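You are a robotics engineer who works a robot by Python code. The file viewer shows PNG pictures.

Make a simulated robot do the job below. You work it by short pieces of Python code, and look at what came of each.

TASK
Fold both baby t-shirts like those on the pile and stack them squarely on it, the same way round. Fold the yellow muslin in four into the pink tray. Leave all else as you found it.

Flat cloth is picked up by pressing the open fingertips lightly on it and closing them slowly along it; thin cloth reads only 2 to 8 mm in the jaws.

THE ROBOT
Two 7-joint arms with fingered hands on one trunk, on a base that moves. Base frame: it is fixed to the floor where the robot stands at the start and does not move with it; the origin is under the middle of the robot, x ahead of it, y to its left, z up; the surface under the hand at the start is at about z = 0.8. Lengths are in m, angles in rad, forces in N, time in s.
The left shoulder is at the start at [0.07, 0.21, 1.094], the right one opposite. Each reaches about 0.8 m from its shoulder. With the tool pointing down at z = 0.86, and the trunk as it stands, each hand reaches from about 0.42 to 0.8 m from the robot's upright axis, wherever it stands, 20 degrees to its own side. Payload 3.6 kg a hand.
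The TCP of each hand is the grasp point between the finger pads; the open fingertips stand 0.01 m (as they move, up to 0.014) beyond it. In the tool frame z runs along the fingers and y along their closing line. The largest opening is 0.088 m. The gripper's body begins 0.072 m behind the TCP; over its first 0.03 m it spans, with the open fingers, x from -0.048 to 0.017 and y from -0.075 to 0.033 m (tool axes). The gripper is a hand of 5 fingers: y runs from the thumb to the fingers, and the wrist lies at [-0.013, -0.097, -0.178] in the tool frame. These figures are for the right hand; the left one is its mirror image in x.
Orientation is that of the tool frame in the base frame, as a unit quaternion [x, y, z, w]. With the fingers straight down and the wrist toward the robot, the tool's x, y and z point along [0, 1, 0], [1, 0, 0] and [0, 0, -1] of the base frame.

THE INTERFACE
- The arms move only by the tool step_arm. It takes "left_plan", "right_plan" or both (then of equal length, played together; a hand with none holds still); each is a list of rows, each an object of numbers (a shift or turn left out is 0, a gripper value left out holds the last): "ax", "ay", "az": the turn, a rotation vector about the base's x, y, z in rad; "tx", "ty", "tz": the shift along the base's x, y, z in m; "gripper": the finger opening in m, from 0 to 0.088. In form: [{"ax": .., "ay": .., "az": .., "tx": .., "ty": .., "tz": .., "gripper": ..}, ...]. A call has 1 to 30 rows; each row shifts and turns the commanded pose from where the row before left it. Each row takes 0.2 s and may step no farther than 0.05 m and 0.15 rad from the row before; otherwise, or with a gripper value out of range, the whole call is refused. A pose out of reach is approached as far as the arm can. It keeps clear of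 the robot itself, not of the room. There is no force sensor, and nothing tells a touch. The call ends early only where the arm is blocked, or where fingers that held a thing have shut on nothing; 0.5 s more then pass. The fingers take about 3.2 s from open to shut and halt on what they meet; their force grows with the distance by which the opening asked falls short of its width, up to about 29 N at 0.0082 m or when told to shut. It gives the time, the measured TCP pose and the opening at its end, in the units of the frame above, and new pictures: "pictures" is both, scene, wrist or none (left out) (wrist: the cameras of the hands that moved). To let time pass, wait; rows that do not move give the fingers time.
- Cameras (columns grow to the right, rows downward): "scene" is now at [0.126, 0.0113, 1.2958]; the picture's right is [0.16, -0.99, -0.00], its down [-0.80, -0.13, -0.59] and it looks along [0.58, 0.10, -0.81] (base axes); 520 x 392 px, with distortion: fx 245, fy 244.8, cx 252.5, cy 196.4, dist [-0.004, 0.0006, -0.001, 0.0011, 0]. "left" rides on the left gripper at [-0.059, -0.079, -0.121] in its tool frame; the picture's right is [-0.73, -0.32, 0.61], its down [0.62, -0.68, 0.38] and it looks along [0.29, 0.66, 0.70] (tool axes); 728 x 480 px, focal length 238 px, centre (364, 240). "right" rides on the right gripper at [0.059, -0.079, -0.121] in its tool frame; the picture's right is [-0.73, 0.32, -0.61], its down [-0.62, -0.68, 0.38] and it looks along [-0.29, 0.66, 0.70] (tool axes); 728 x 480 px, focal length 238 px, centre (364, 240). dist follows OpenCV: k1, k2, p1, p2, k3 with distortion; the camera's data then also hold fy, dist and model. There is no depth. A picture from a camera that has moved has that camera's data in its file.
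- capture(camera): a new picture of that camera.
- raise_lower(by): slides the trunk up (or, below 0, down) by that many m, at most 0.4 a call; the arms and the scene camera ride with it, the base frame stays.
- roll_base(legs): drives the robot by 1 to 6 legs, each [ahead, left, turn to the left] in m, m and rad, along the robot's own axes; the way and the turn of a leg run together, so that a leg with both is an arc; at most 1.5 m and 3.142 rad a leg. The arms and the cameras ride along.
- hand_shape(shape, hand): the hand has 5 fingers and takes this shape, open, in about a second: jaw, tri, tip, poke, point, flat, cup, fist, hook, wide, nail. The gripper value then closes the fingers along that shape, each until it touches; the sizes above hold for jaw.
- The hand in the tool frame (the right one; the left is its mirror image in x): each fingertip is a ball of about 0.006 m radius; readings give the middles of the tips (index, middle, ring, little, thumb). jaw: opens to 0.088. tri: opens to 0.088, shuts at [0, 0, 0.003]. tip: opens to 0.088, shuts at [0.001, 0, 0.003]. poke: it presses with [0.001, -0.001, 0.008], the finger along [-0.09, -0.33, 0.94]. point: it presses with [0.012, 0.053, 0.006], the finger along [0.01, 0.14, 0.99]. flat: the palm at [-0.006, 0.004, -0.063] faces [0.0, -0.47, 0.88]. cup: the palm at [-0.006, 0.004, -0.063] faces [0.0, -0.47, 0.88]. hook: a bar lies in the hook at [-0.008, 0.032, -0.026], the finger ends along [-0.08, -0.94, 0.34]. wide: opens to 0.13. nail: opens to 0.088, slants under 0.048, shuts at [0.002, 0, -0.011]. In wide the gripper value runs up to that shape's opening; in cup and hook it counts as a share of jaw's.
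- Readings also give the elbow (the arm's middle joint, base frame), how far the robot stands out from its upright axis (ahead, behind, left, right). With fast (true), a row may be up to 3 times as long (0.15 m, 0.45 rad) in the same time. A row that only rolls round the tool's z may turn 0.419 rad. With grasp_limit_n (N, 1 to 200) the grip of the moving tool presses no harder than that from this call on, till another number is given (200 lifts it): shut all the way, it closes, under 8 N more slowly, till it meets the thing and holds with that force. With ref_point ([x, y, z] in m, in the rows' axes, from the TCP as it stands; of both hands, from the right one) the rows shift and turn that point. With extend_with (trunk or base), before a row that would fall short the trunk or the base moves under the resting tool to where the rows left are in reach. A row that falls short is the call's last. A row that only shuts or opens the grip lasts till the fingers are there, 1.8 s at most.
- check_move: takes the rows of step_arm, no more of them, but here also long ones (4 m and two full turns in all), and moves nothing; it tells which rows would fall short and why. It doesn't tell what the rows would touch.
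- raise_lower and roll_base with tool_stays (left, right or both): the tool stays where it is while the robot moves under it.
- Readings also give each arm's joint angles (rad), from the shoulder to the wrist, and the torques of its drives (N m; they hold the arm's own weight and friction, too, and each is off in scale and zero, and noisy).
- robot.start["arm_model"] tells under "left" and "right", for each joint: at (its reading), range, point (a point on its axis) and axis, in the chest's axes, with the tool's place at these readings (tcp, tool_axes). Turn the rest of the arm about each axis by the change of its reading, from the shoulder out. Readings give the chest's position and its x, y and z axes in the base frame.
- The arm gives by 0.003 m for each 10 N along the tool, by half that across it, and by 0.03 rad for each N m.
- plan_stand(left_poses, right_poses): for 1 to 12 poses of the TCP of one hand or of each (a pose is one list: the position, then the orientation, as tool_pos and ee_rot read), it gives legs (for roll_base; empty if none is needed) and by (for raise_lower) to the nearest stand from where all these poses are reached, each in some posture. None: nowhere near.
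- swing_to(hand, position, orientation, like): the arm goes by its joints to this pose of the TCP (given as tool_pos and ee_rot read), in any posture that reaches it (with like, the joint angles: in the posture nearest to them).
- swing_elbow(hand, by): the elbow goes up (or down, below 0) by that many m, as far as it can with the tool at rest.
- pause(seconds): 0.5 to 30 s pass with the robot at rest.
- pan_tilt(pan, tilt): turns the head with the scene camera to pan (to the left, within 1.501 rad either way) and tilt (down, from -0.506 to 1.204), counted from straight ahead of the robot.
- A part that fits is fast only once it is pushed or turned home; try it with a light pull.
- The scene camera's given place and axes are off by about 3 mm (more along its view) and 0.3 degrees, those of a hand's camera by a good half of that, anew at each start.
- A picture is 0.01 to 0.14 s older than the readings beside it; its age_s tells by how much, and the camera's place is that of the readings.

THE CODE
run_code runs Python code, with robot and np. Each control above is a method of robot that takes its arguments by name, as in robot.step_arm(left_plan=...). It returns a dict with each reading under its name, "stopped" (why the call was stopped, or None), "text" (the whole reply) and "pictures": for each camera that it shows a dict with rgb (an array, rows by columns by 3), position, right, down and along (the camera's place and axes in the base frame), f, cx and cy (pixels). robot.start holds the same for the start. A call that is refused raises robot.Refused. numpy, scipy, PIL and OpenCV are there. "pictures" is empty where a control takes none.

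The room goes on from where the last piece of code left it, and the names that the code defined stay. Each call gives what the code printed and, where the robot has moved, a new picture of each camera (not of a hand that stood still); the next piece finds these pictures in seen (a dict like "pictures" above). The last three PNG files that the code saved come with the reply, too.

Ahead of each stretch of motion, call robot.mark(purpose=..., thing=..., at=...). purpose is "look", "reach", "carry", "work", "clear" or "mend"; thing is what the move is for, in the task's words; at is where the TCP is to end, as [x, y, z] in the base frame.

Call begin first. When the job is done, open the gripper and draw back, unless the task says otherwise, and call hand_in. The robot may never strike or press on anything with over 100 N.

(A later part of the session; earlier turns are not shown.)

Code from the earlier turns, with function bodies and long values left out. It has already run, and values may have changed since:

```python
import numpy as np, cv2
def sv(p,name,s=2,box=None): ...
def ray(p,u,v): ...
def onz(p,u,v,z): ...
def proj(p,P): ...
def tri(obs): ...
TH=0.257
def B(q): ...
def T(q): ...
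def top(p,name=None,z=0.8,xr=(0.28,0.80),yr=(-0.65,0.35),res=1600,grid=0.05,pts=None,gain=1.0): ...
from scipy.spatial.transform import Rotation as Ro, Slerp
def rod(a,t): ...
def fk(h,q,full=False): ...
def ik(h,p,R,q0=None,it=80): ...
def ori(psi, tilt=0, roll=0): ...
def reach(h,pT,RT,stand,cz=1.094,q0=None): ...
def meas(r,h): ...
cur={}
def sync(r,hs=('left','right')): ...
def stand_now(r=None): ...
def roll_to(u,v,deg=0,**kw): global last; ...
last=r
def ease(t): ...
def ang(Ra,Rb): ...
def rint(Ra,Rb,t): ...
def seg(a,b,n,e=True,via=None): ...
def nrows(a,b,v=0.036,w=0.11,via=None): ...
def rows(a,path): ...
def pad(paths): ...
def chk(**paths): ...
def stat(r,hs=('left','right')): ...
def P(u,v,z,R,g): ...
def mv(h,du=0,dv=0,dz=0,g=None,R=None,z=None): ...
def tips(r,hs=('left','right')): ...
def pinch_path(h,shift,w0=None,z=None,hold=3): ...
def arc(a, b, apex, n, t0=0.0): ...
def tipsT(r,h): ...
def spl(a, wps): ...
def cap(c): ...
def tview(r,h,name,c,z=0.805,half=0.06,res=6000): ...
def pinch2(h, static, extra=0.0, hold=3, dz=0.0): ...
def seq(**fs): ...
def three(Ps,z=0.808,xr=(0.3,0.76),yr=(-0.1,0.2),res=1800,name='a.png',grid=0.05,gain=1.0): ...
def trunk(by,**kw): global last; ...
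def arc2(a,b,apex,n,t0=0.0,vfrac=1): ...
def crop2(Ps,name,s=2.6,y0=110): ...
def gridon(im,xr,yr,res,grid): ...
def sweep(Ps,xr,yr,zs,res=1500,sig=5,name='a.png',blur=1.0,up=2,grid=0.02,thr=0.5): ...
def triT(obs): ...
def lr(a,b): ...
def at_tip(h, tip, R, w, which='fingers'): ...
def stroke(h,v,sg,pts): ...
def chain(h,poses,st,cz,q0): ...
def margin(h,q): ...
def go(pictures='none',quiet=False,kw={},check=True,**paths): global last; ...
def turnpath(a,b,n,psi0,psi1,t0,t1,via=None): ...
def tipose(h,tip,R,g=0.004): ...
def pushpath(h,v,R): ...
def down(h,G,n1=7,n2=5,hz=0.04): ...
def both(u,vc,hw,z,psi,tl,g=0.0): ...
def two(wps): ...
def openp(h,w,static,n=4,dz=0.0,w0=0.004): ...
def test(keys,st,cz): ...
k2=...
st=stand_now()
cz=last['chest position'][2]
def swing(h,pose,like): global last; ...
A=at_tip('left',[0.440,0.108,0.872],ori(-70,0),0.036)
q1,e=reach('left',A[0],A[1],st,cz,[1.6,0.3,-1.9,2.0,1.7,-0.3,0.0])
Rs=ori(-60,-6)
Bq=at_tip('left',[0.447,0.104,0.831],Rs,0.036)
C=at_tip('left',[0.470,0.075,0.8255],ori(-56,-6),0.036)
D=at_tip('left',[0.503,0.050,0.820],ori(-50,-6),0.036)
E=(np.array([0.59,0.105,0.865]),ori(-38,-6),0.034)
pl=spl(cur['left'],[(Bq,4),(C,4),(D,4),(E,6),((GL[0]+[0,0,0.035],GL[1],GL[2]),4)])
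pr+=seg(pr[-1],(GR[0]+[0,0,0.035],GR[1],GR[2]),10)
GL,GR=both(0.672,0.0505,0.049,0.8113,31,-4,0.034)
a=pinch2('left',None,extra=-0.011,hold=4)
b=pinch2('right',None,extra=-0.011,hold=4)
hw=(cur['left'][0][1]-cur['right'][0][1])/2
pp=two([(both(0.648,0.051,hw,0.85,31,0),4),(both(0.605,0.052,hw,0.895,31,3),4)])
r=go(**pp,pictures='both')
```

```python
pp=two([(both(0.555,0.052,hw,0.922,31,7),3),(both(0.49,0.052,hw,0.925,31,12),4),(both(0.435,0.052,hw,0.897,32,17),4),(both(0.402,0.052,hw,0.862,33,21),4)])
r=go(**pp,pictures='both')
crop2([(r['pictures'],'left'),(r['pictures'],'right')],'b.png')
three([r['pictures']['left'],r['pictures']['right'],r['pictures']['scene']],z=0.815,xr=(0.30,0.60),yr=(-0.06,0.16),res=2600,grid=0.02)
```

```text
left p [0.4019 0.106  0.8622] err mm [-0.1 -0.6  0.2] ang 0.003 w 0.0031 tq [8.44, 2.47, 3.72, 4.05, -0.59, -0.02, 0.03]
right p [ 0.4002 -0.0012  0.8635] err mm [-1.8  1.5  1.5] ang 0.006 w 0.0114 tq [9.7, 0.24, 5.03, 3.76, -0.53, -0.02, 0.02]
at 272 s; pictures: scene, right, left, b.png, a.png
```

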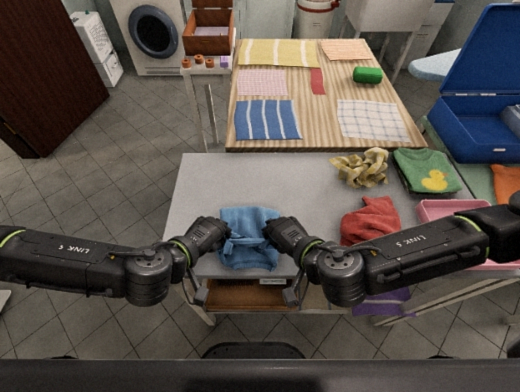

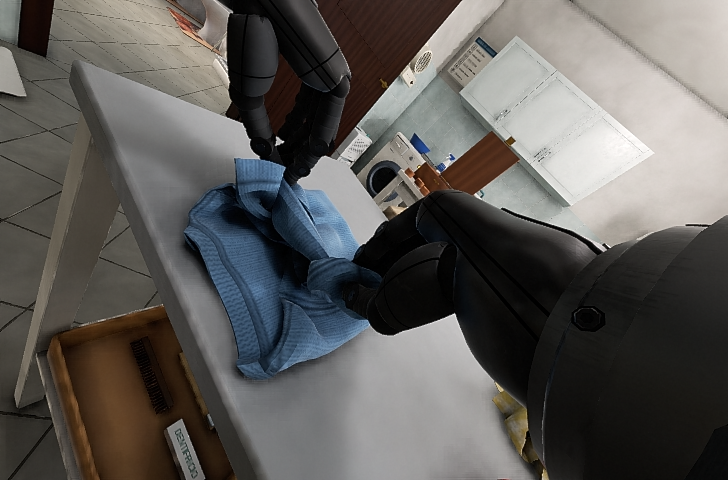

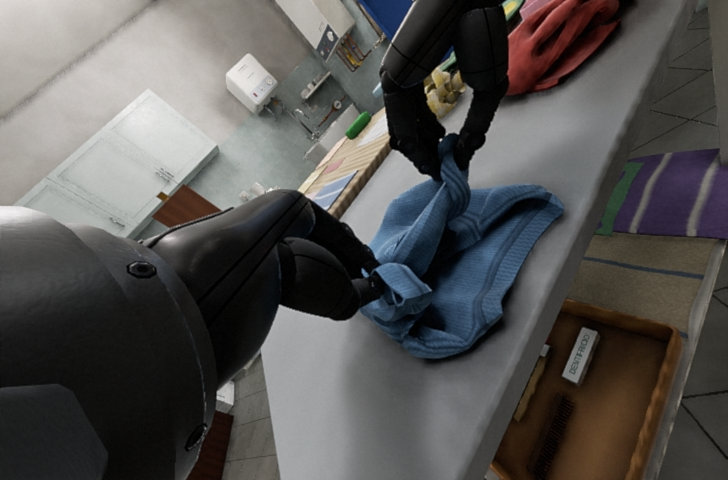

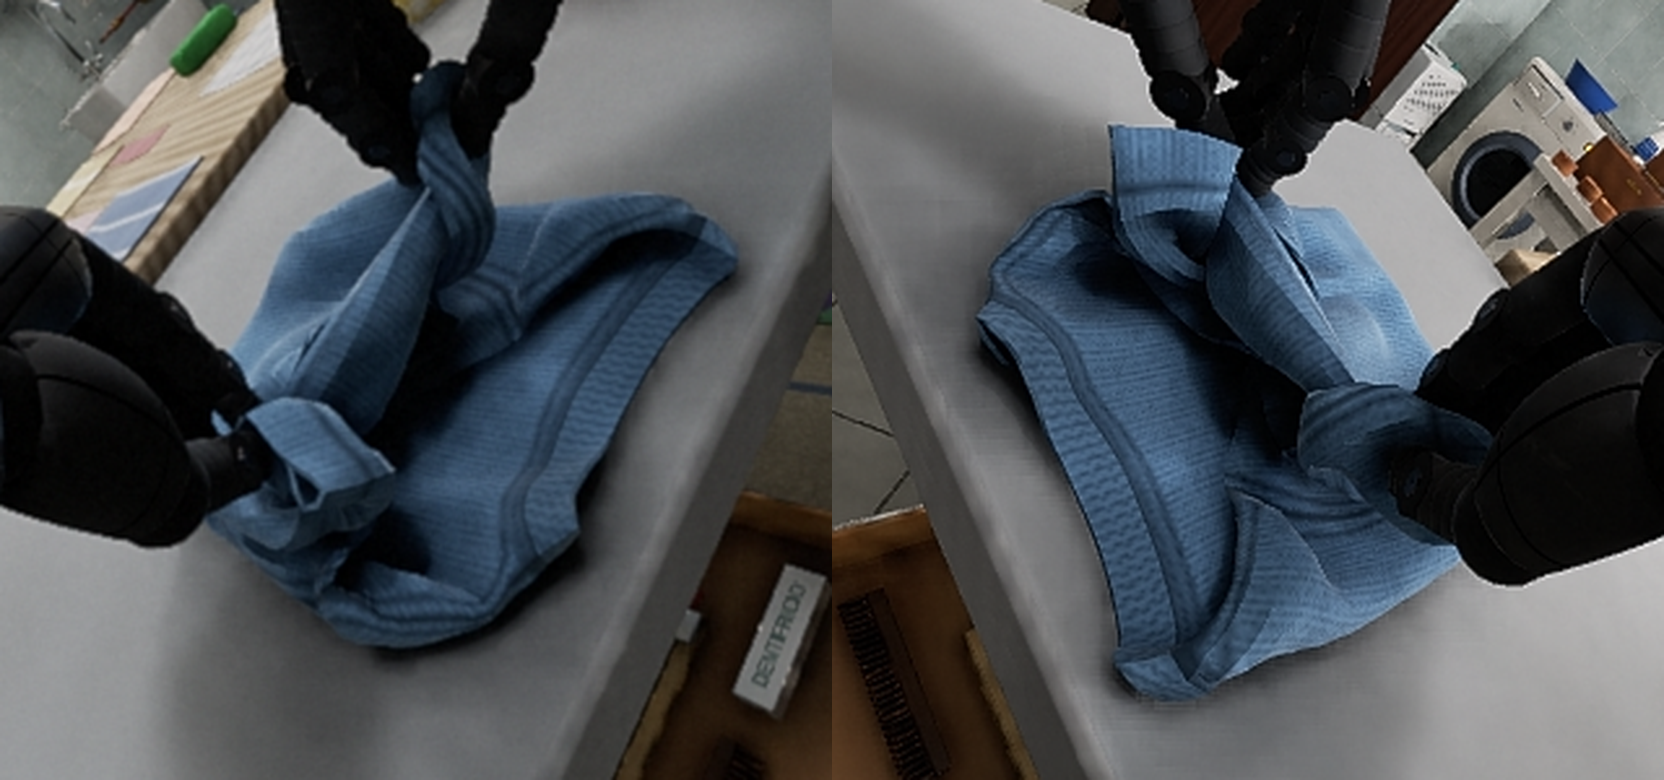

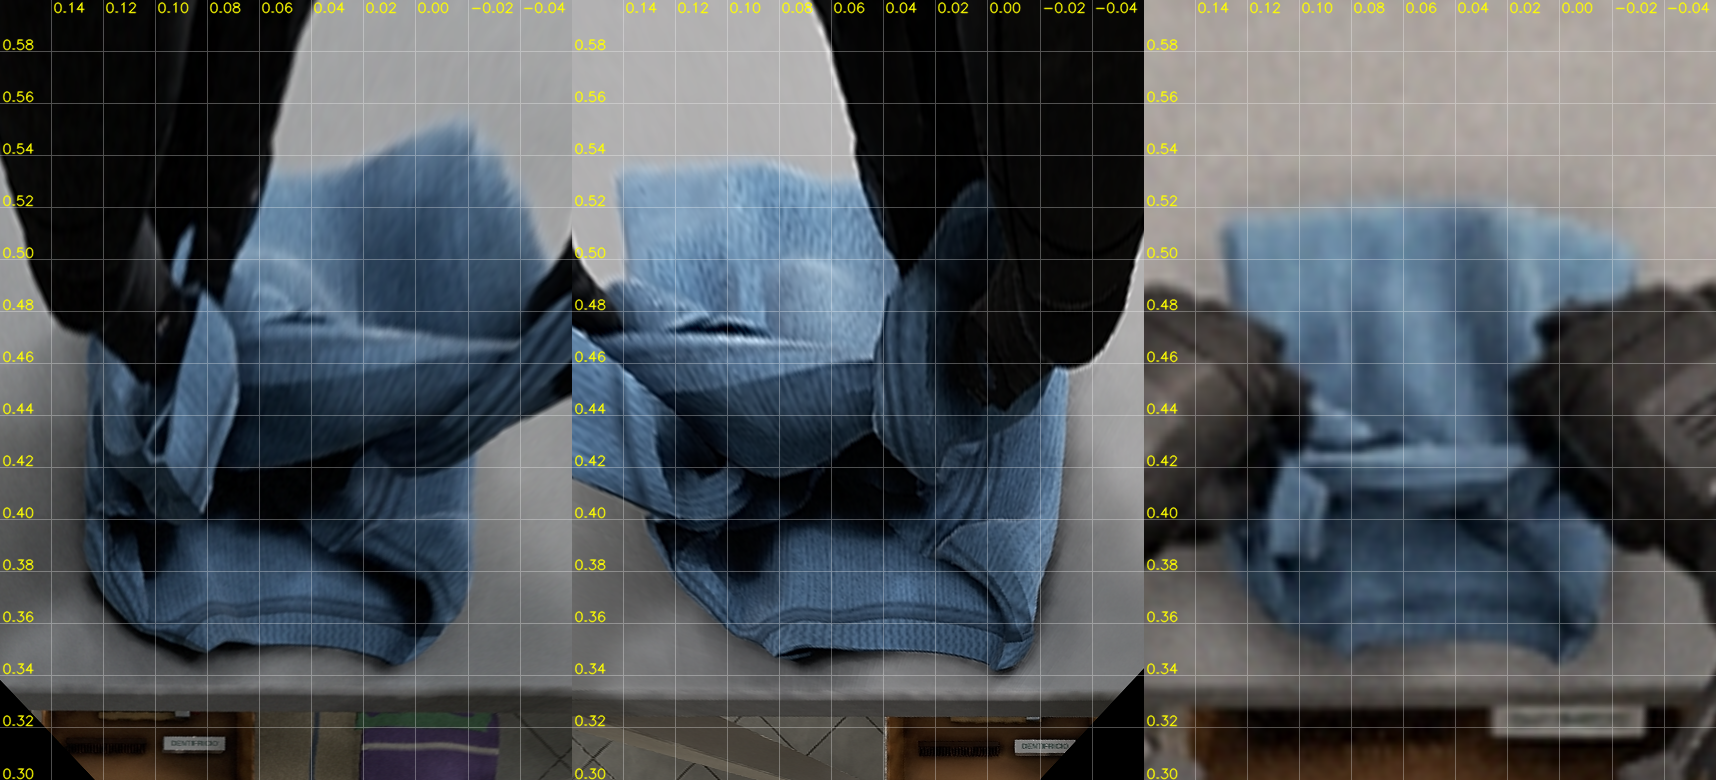

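```python
pp=two([(both(0.392,0.052,hw,0.836,34,20),3)])
r=go(**pp)
robot.mark(purpose='clear',thing='blue t-shirt',at=B([0.36,0.11,0.87]).tolist())
def tp2(u,vc,hw,z,psi,tl,w):
    return at_tip('left',[u,vc+hw,z],ori(-psi,tl),w),at_tip('right',[u,vc-hw,z],ori(psi,tl),w)
print(tipsT(r,'left'),tipsT(r,'right'))
pp=two([(tp2(0.401,0.052,0.050,0.838,36,8,0.016),3),(tp2(0.398,0.052,0.050,0.836,38,0,0.026),3),(tp2(0.378,0.052,0.050,0.832,40,-3,0.026),3),(tp2(0.358,0.052,0.050,0.828,42,-4,0.026),3),(tp2(0.362,0.052,0.052,0.875,42,-4,0.03),4),(both(0.46,0.052,0.055,0.89,33,-10,0.045),6)])
r=go(**pp,pictures='both')
crop2([(r['pictures'],'left'),(r['pictures'],'right')],'b.png')
three([r['pictures']['left'],r['pictures']['right'],r['pictures']['scene']],z=0.82,xr=(0.30,0.60),yr=(-0.06,0.16),res=2600,grid=0.02)
```

```text
left p [0.392  0.1063 0.836 ] err mm [-0.  -0.4  0. ] ang 0.003 w 0.0031 tq [7.49, 2.77, 3.59, 3.41, -0.61, -0.06, 0.06]
right p [ 0.3906 -0.0012  0.8375] err mm [-1.4  1.4  1.5] ang 0.009 w 0.0114 tq [8.7, 0.14, 4.69, 3.84, -0.52, -0.01, 0.05]
[[0.3987 0.0971 0.8363]
 [0.4    0.1114 0.8366]
 [0.4065 0.124  0.8367]
 [0.4114 0.136  0.8465]
 [0.3915 0.106  0.8358]] [[ 0.3973  0.0085  0.8382]
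 [ 0.4047 -0.0024  0.8391]
 [ 0.4083 -0.0168  0.8399]
 [ 0.4145 -0.0287  0.8509]
 [ 0.3875 -0.0038  0.8359]]
Traceback (most recent call last):
  File "code97", line 8, in <module>
    r=go(**pp,pictures='both')
  File "code49", line 13, in go
    if 'every row is in reach' not in c['text']: raise RuntimeError('not run: '+c['text'][:700])
                                                 ^^^^^^^^^^^^^^^^^^^^^^^^^^^^^^^^^^^^^^^^^^^^^^^
RuntimeError: not run: left hand would fall short: row 14, 15, 16 (row 14: joint 4 at its end (1 is at the shoulder); short by 0.009 m and 0.0 rad; another posture of the arm reaches the last pose; with extend_with the robot looks for a place from which the rows are in reach)
right hand would fall short: row 15, 16 (row 15: joint 4 at its end (1 is at the shoulder); short by 0.015 m and 0.0 rad; another posture of the arm reaches the last pose; with extend_with the robot looks for a place from which the rows are in reach)
left fingertips at the last pose, as now bent (base frame): [[0.426, 0.213, 0.884], [0.425, 0.227, 0.888], [0.427, 0.241, 0.89], [0.434, 0.252, 0.9], [0.417, 0.22, 0.89]]
right fingertips at the
at 273 s; pictures: scene, right, left
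```

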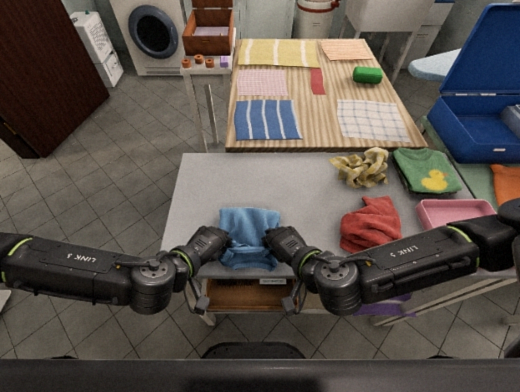

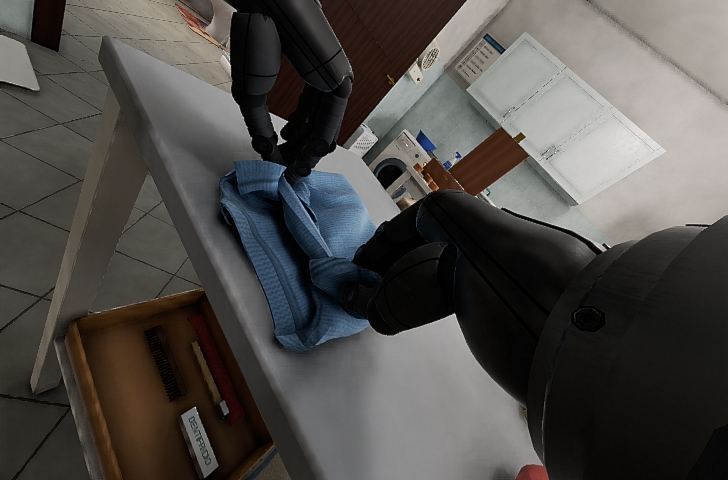

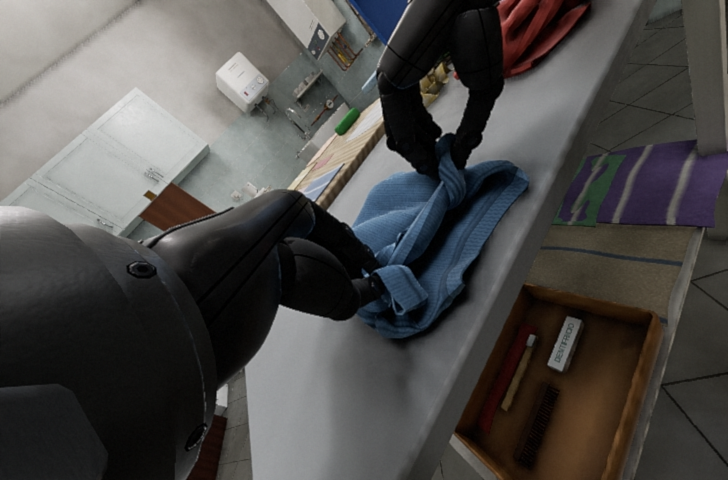

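```python
pp=two([(tp2(0.401,0.052,0.050,0.838,37,8,0.016),3),(tp2(0.398,0.052,0.050,0.836,40,0,0.026),3),(tp2(0.379,0.052,0.050,0.832,43,-2,0.026),3),(tp2(0.361,0.052,0.050,0.828,46,-2,0.026),3),(tp2(0.370,0.052,0.054,0.862,48,0,0.03),3),(both(0.46,0.052,0.055,0.885,33,-10,0.045),7)])
r=go(**pp,pictures='both')
crop2([(r['pictures'],'left'),(r['pictures'],'right')],'b.png')
three([r['pictures']['left'],r['pictures']['right'],r['pictures']['scene']],z=0.82,xr=(0.30,0.60),yr=(-0.06,0.16),res=2600,grid=0.02)
```

```text
Traceback (most recent call last):
  File "code98", line 2, in <module>
    r=go(**pp,pictures='both')
  File "code49", line 13, in go
    if 'every row is in reach' not in c['text']: raise RuntimeError('not run: '+c['text'][:700])
                                                 ^^^^^^^^^^^^^^^^^^^^^^^^^^^^^^^^^^^^^^^^^^^^^^^
RuntimeError: not run: left hand would fall short: row 15 (row 15: joint 4 at its end (1 is at the shoulder); short by 0.012 m and 0.017 rad; another posture of the arm reaches the last pose; with extend_with the robot looks for a place from which the rows are in reach)
left fingertips at the last pose, as now bent (base frame): [[0.426, 0.213, 0.879], [0.424, 0.227, 0.883], [0.427, 0.241, 0.884], [0.434, 0.252, 0.894], [0.417, 0.22, 0.885]]
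right fingertips at the last pose, as now bent (base frame): [[0.447, 0.125, 0.881], [0.458, 0.117, 0.882], [0.466, 0.105, 0.884], [0.478, 0.098, 0.895], [0.441, 0.113, 0.886]]
at 273 s; pictures: scene
```

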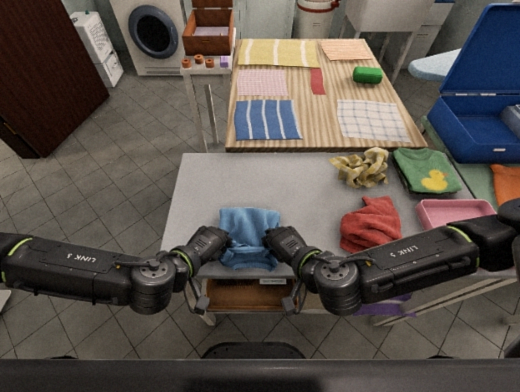

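```python
pp=two([(tp2(0.401,0.052,0.050,0.838,37,8,0.016),3),(tp2(0.398,0.052,0.050,0.836,39,1,0.026),3),(tp2(0.380,0.052,0.050,0.832,41,0,0.026),3),(tp2(0.363,0.052,0.050,0.828,42,0,0.026),3),(tp2(0.380,0.052,0.050,0.862,42,10,0.026),3),(both(0.46,0.052,0.055,0.885,33,-6,0.045),7)])
r=go(**pp,pictures='both')
crop2([(r['pictures'],'left'),(r['pictures'],'right')],'b.png')
three([r['pictures']['left'],r['pictures']['right'],r['pictures']['scene']],z=0.82,xr=(0.30,0.60),yr=(-0.06,0.16),res=2600,grid=0.02)
```

```text
Traceback (most recent call last):
  File "code99", line 2, in <module>
    r=go(**pp,pictures='both')
  File "code49", line 13, in go
    if 'every row is in reach' not in c['text']: raise RuntimeError('not run: '+c['text'][:700])
                                                 ^^^^^^^^^^^^^^^^^^^^^^^^^^^^^^^^^^^^^^^^^^^^^^^
RuntimeError: not run: left hand would fall short: row 14, 15 (row 14: joint 4 at its end (1 is at the shoulder); short by 0.013 m and 0.052 rad; another posture of the arm reaches the last pose; with extend_with the robot looks for a place from which the rows are in reach)
right hand would fall short: row 14, 15 (row 14: joint 4 at its end (1 is at the shoulder); short by 0.004 m and 0.017 rad; another posture of the arm reaches the last pose; with extend_with the robot looks for a place from which the rows are in reach)
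left fingertips at the last pose, as now bent (base frame): [[0.426, 0.213, 0.88], [0.425, 0.227, 0.883], [0.428, 0.241, 0.885], [0.434, 0.253, 0.895], [0.418, 0.22, 0.885]]
right fingertips at t
at 273 s; pictures: scene
```

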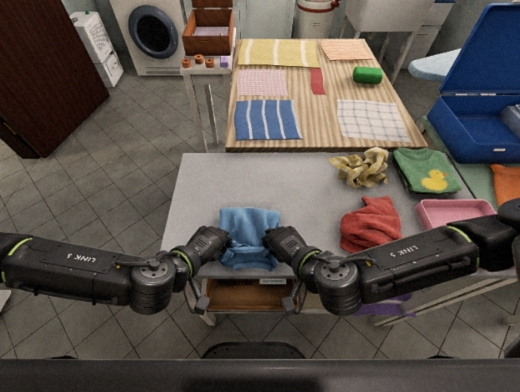

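```python
pp=two([(tp2(0.401,0.052,0.050,0.838,37,8,0.016),3),(tp2(0.398,0.052,0.050,0.836,38,0,0.026),3),(tp2(0.379,0.052,0.050,0.832,39,-5,0.026),3),(tp2(0.361,0.052,0.050,0.828,40,-12,0.026),3),(tp2(0.370,0.052,0.050,0.860,40,-22,0.026),3),(both(0.46,0.052,0.055,0.885,33,-12,0.045),7)])
r=go(**pp,pictures='both')
crop2([(r['pictures'],'left'),(r['pictures'],'right')],'b.png')
three([r['pictures']['left'],r['pictures']['right'],r['pictures']['scene']],z=0.82,xr=(0.30,0.60),yr=(-0.06,0.16),res=2600,grid=0.02)
```

```text
left p [0.4601 0.1067 0.8853] err mm [ 0.1 -0.3  0.3] ang 0.007 w 0.0429 tq [11.62, 0.56, 5.57, 1.22, -0.35, 0.08, 0.08]
right p [ 0.4583 -0.0019  0.886 ] err mm [-1.7  1.1  1. ] ang 0.010 w 0.0433 tq [12.79, -0.5, 6.58, 1.33, -0.3, 0.17, 0.06]
at 278 s; pictures: scene, right, left, b.png, a.png
```

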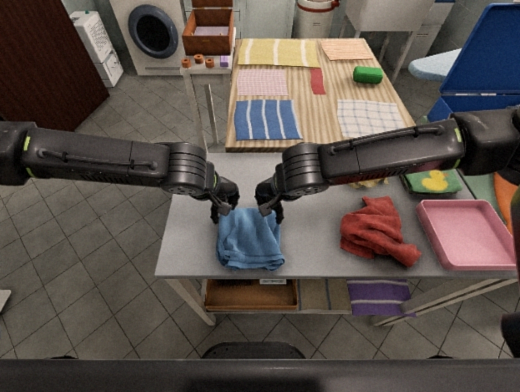

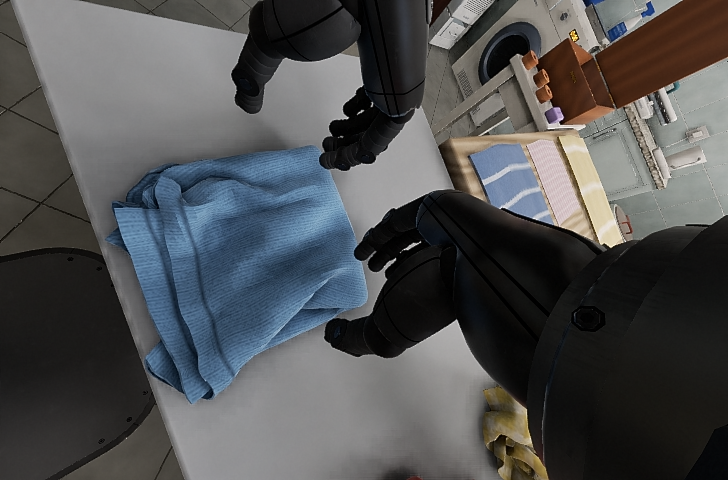

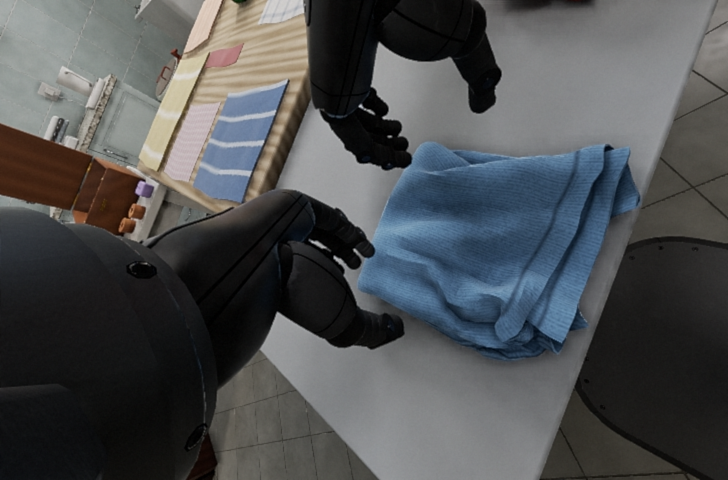

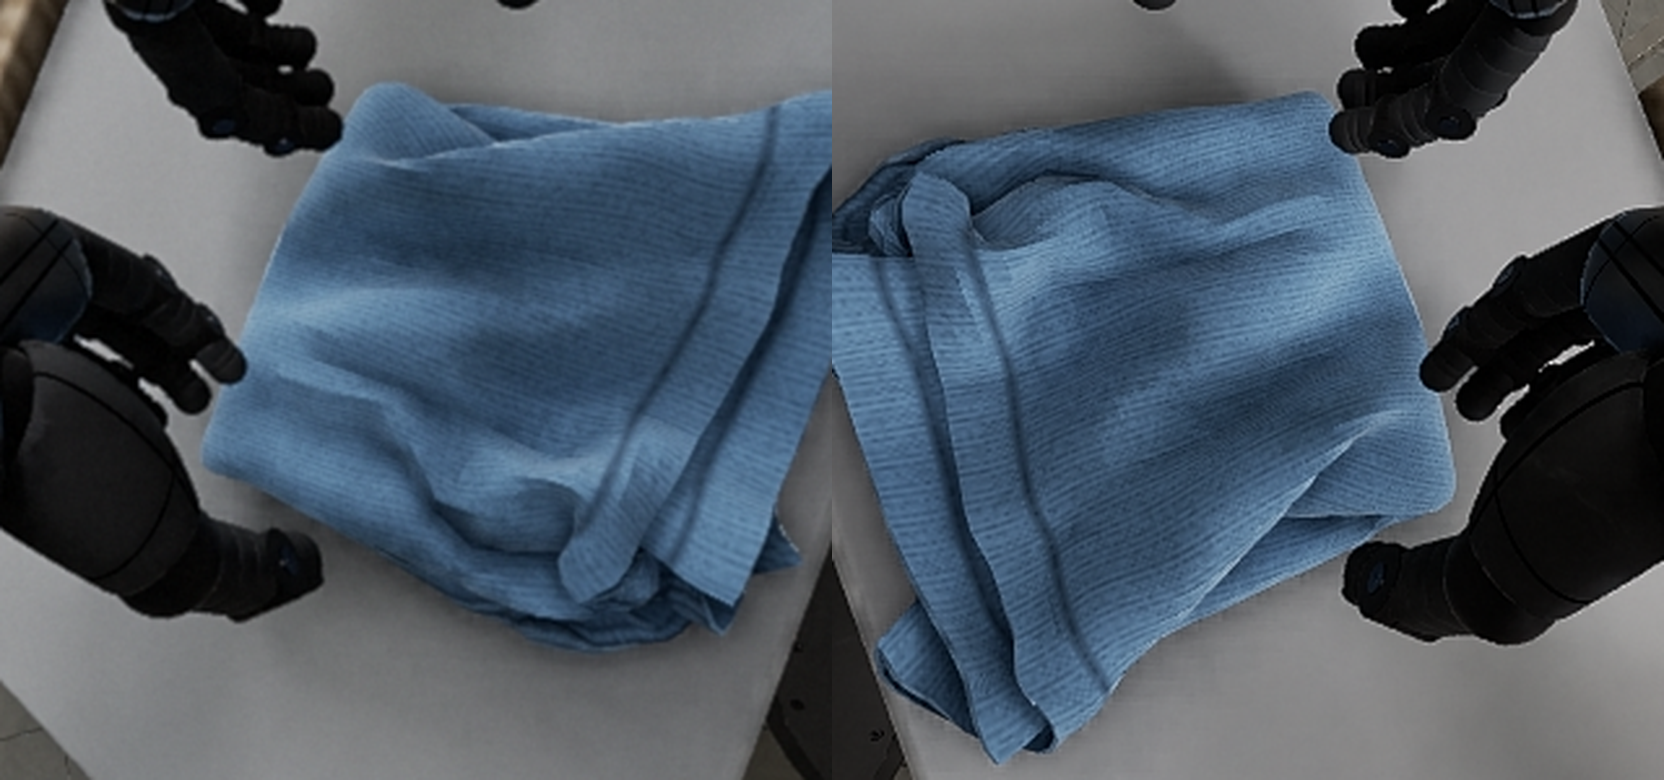

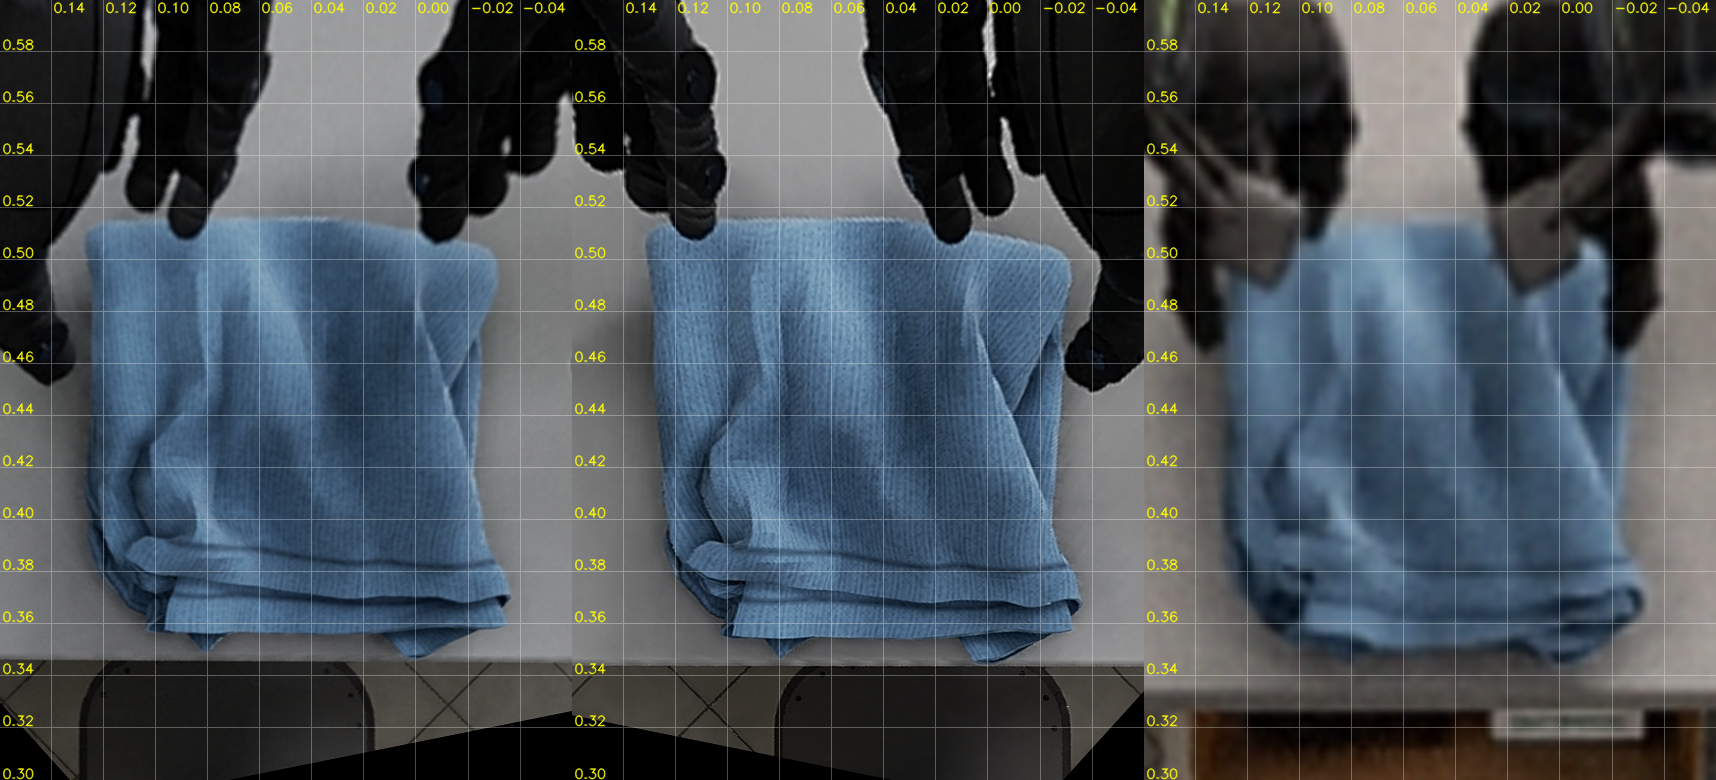

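```python
Pb=r['pictures']
X,Y,Z,C=sweep([Pb['left'],Pb['right']],(0.34,0.54),(-0.05,0.15),np.arange(0.8,0.86,0.001),res=2000,sig=6,grid=0.02)
```

```text
at 278 s; pictures: a.png
```

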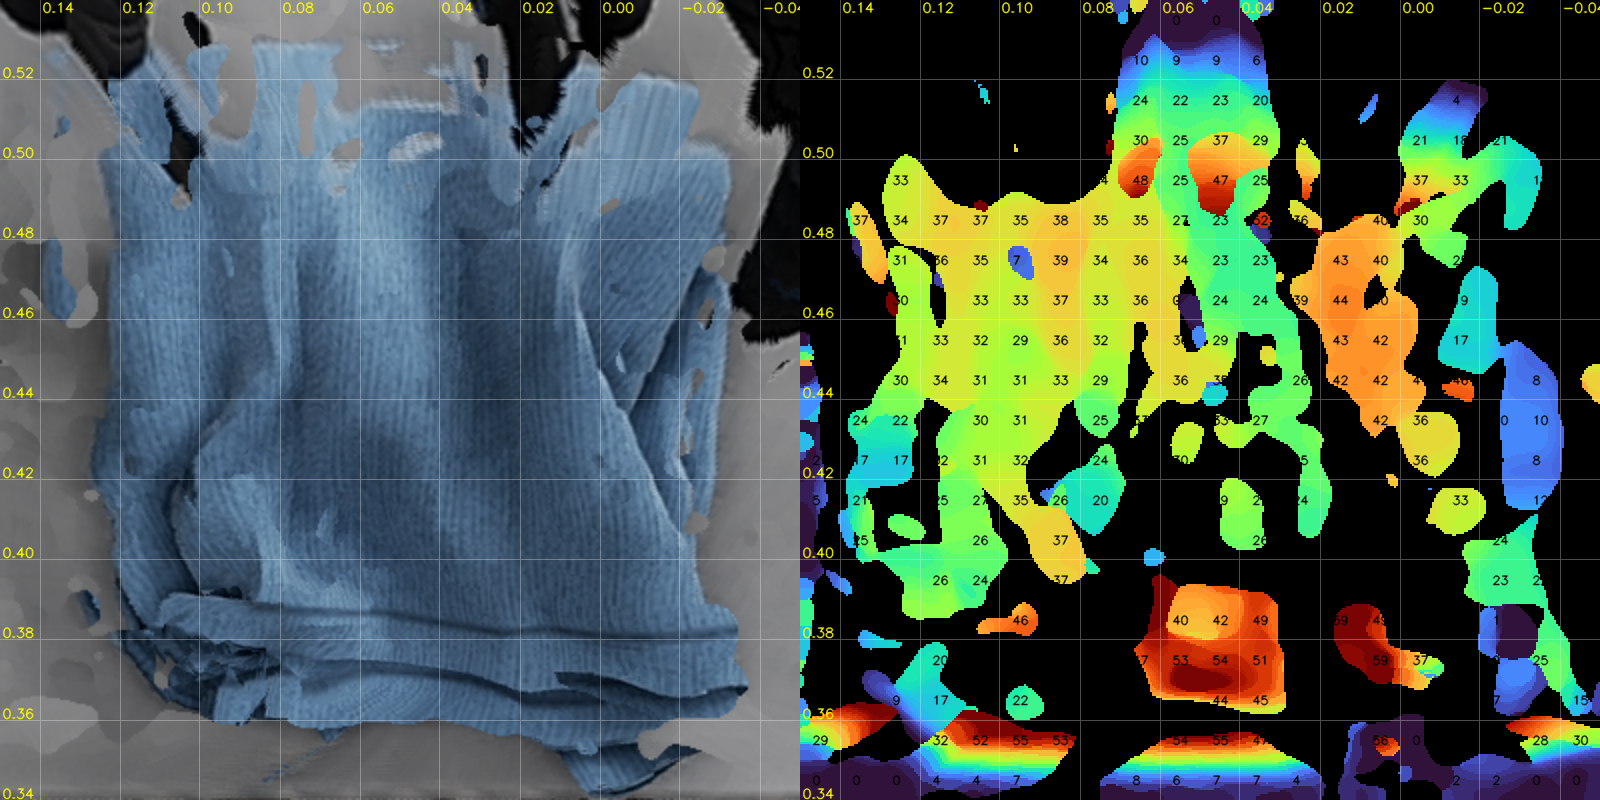

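```python
def oriL(psi,tl,ro=0): return ori(-psi,tl,-ro)
def oriR(psi,tl,ro=0): return ori(psi,tl,ro)
def both(u,vc,hw,z,psi,tl,g=0.0,ro=0): return P(u,vc+hw,z,oriL(psi,tl,ro),g),P(u,vc-hw,z,oriR(psi,tl,ro),g)
def alltips(h,pose):
    p,R,w=pose; sx=1 if h=='right' else -1; w=max(w,0.002)
    t=np.array([[0.005*sx,w/2+0.005,0.0028],[-0.009*sx,w/2+0.006,0.003],[-0.023*sx,w/2+0.006,0],[-0.036*sx,w/2+0.006,-0.012],[0,-w/2-0.0065,0.002]])
    return (p+t@R.T).round(4)
def campos(h,pose): return (pose[0]+pose[1]@np.array([0.059*(1 if h=='right' else -1),-0.079,-0.121])).round(3)
w=0.046
GL=at_tip('left',[0.523,0.088,0.8072],oriL(27,-15,9),w); GR=at_tip('right',[0.519,0.016,0.8072],oriR(27,-15,9),w)
print(alltips('left',GL),alltips('right',GR),GL[0],GR[0],campos('left',GL),campos('right',GR),campos('left',cur['left']),campos('right',cur['right']))
def closepath(h,G,tipend,Rend,n=9,hold=4):
    # the fingertips run from where they stand to tipend while the hand closes and tips over
    t0=alltips(h,G)[:2].mean(0); out=[]
    for i in range(1,n+1):
        t=i/n; w_=G[2]*(1-t); w2=max(w_,0.010)
        a=at_tip(h,t0+(np.array(tipend)-t0)*t,rint(G[1],Rend,t),w2); out.append((a[0],a[1],w_ if w_>0.0125 else 0.0))
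    return out+[out[-1]]*hold
cl=closepath('left',GL,[0.495,0.102,0.8085],oriL(27,-24,9)); cr=closepath('right',GR,[0.491,0.002,0.8085],oriR(27,-24,9))
print(alltips('left',(cl[-1][0],cl[-1][1],0.012)),campos('left',cl[-1]),campos('right',cr[-1]))
pl=down('left',GL,5,5,0.04); pr=down('right',GR,5,5,0.04)
chk(left=pl+cl,right=pr+cr)
```

```text
[[0.5193 0.0822 0.8087]
 [0.5259 0.0943 0.8061]
 [0.5326 0.1069 0.8069]
 [0.5415 0.1189 0.8164]
 [0.4721 0.1119 0.8236]] [[ 0.5153  0.0218  0.8087]
 [ 0.5219  0.0097  0.8061]
 [ 0.5286 -0.0029  0.8069]
 [ 0.5375 -0.0149  0.8164]
 [ 0.4681 -0.0079  0.8236]] [0.49811298 0.09899027 0.81787006] [0.49411298 0.00500973 0.81787006] [0.442 0.083 0.963] [0.438 0.021 0.963] [0.384 0.086 1.02 ] [0.384 0.018 1.02 ]
[[0.4923 0.0956 0.8097]
 [0.4986 0.1079 0.8071]
 [0.5053 0.1205 0.8078]
 [0.5156 0.1318 0.8168]
 [0.4755 0.1099 0.8192]] [0.451 0.079 0.966] [0.447 0.025 0.966]
every row is in reach
left fingertips at the last pose, as now bent (base frame): [[0.468, 0.214, 0.802], [0.469, 0.227, 0.799], [0.474, 0.241, 0.801], [0.481, 0.253, 0.808], [0.418, 0.23, 0.825]]
right fingertips at the last pose, as now bent (base frame): [[0.48, 0.143, 0.803], [0.49, 0.133, 0.801], [0.499, 0.122, 0.801], [0.513, 0.115, 0.808], [0.445, 0.105, 0.827]]
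at 278 s; pictures: scene
```

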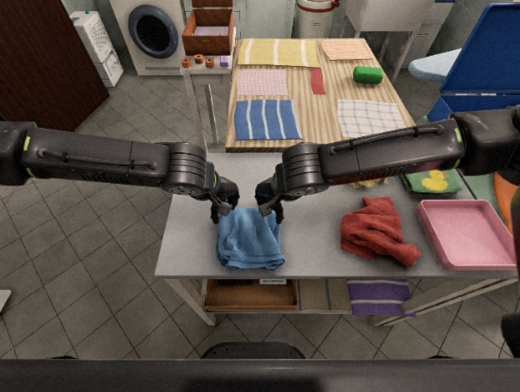

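```python
GL=(GL[0]+[0.003,0,0],GL[1],GL[2]); GR=(GR[0]+[0.002,0,0],GR[1],GR[2])
robot.mark(purpose='reach',thing='blue t-shirt',at=B(GL[0]).tolist())
r=go(left=down('left',GL,5,5,0.04),right=down('right',GR,5,5,0.04),pictures='wrist')
P1=r['pictures']; print(tipsT(r,'left'),tipsT(r,'right'))
cl=closepath('left',GL,[0.495,0.103,0.8085],oriL(27,-24,9)); cr=closepath('right',GR,[0.490,0.001,0.8085],oriR(27,-24,9))
r=go(left=cl,right=cr,kw=dict(grasp_limit_n=10))
hw=(cur['left'][0][1]-cur['right'][0][1])/2; print(hw,cur['left'][0])
robot.mark(purpose='carry',thing='blue t-shirt',at=B([0.57,-0.405,0.855]).tolist())
pp=two([(both(0.478,0.052,hw+0.001,0.865,27,-14,0,7),4)])
r=go(**pp,pictures='both')
crop2([(P1,'left'),(P1,'right')],'a.png')
crop2([(r['pictures'],'left'),(r['pictures'],'right')],'b.png')
```

```text
left p [0.5022 0.0981 0.8184] err mm [ 1.1 -0.9  0.5] ang 0.003 w 0.0455 tq [12.8, 0.34, 4.85, 1.39, -0.15, 0.08, 0.05]
right p [0.494  0.0055 0.8189] err mm [-2.1  0.5  1. ] ang 0.005 w 0.0447 tq [13.39, -0.35, 6.34, 1.81, -0.13, 0.24, 0.07]
[[0.5233 0.081  0.8092]
 [0.5295 0.0934 0.8064]
 [0.5363 0.106  0.8067]
 [0.5465 0.1159 0.816 ]
 [0.476  0.1113 0.8239]] [[ 0.5162  0.0224  0.8091]
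 [ 0.5209  0.01    0.8069]
 [ 0.5287 -0.0027  0.8077]
 [ 0.5384 -0.0139  0.8149]
 [ 0.4691 -0.0086  0.8245]]
left p [0.4869 0.1044 0.8162] err mm [ 0.4 -1.3  0.2] ang 0.004 w 0.015 tq [13.23, 1.65, 4.66, 0.32, -0.28, -0.58, -0.08]
right p [ 4.798e-01 -1.000e-04  8.171e-01] err mm [-1.7  1.5  1.1] ang 0.003 w 0.0117 tq [13.25, 0.38, 4.92, 0.91, -0.08, -0.55, -0.11]
0.05361531324225729 [0.48654975 0.10561531 0.81596682]
left p [0.4783 0.1056 0.8652] err mm [ 0.3 -1.   0.2] ang 0.004 w 0.0145 tq [12.92, 1.95, 5.07, 0.37, -0.28, -0.45, -0.11]
right p [ 0.4756 -0.0009  0.8655] err mm [-2.4  1.7  0.5] ang 0.005 w 0.0101 tq [13.7, 0.15, 5.49, 0.68, -0.12, -0.36, -0.11]
at 286 s; pictures: scene, right, left, a.png, b.png
```

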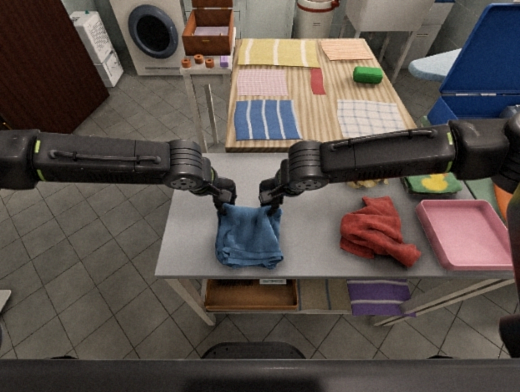

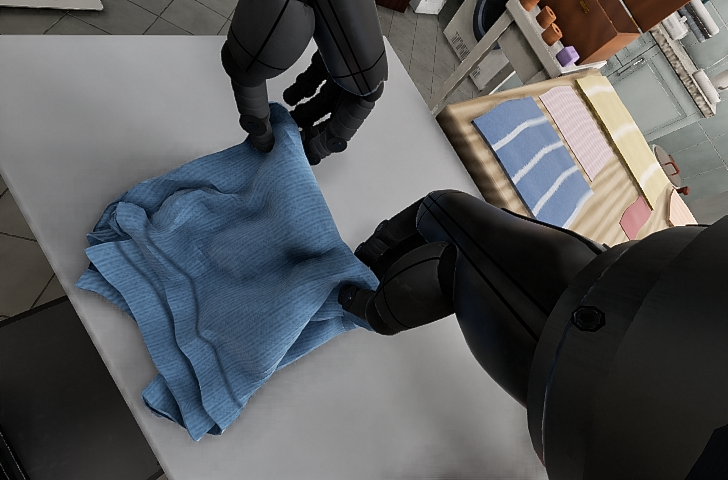

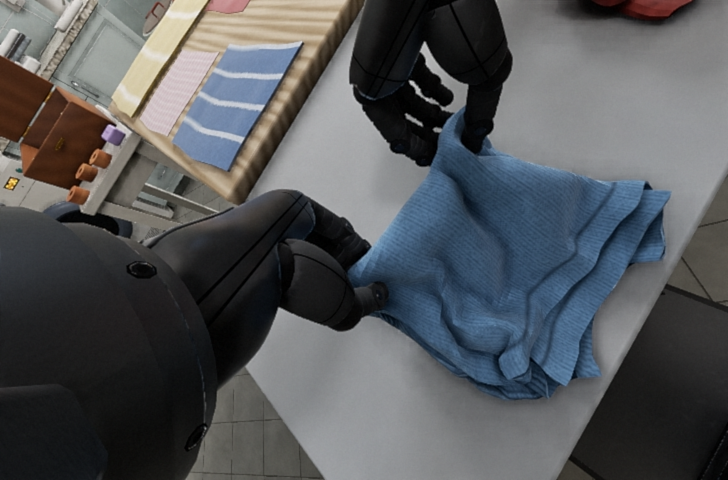

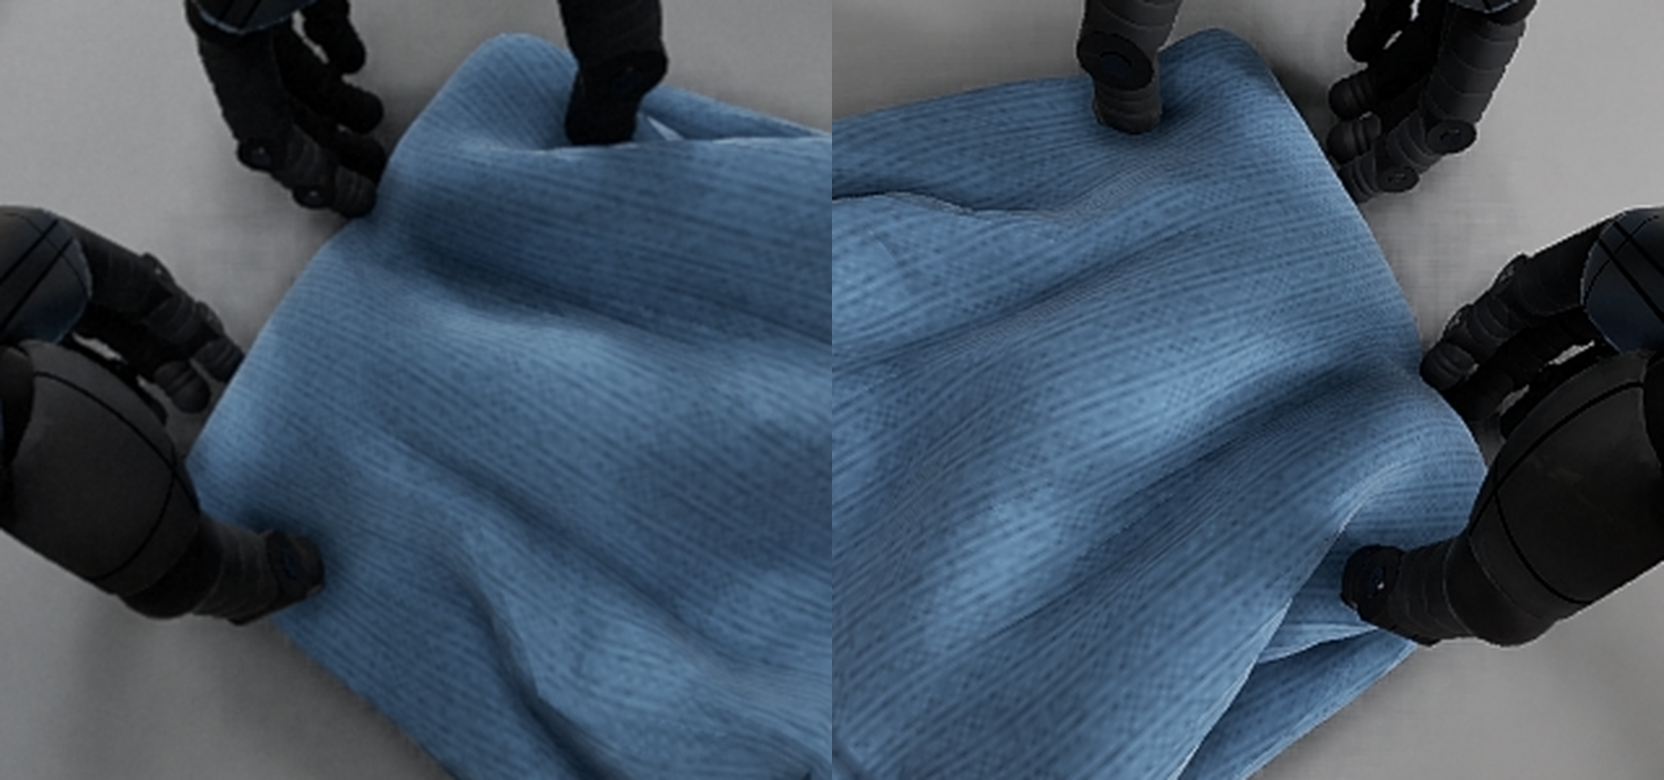

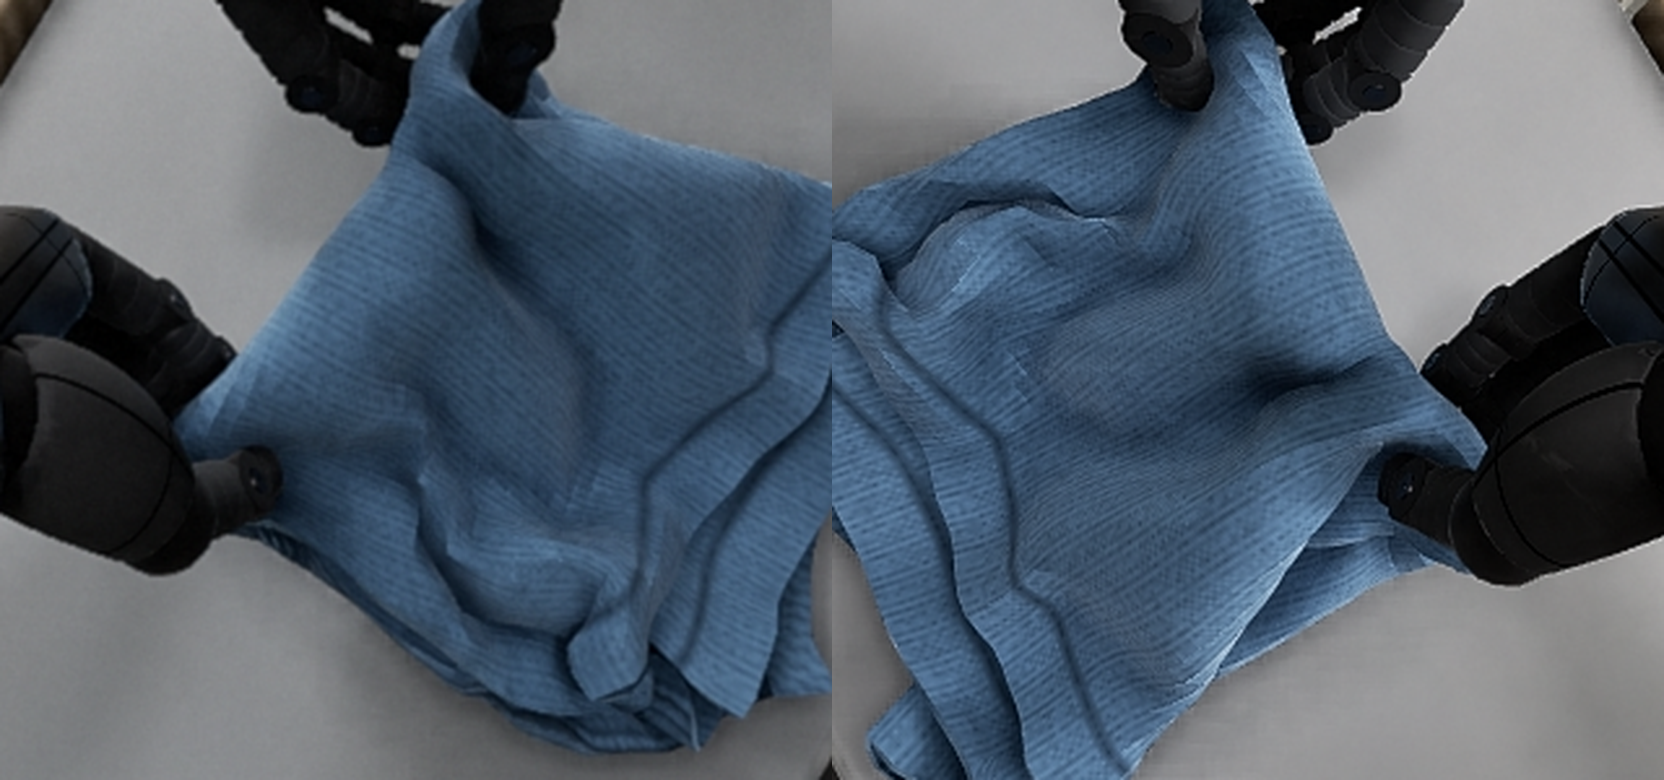

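```python
hw=hw+0.001
pp=two([(both(0.49,0.05,hw,0.925,27,-8,0,5),4),(both(0.535,0.03,hw,1.0,28,0,0,3),5),(both(0.59,-0.01,hw,1.055,28,5,0,0),6)])
r=go(**pp,pictures='both')
crop2([(r['pictures'],'left'),(r['pictures'],'right')],'b.png',y0=180)
sv(r['pictures']['scene'],'a.png',3,(160,60,420,280))
```

```text
left p [0.5901 0.0435 1.0539] err mm [ 0.1 -1.1 -1.1] ang 0.007 w 0.0101 tq [14.35, 1.26, 5.98, -1.1, -0.59, -0.21, -0.03]
right p [ 0.5878 -0.0635  1.0552] err mm [-2.2  1.1  0.2] ang 0.007 w 0.0101 tq [13.59, -0.41, 6.69, -0.8, -0.55, -0.04, -0.01]
at 290 s; pictures: scene, right, left, b.png, a.png
```

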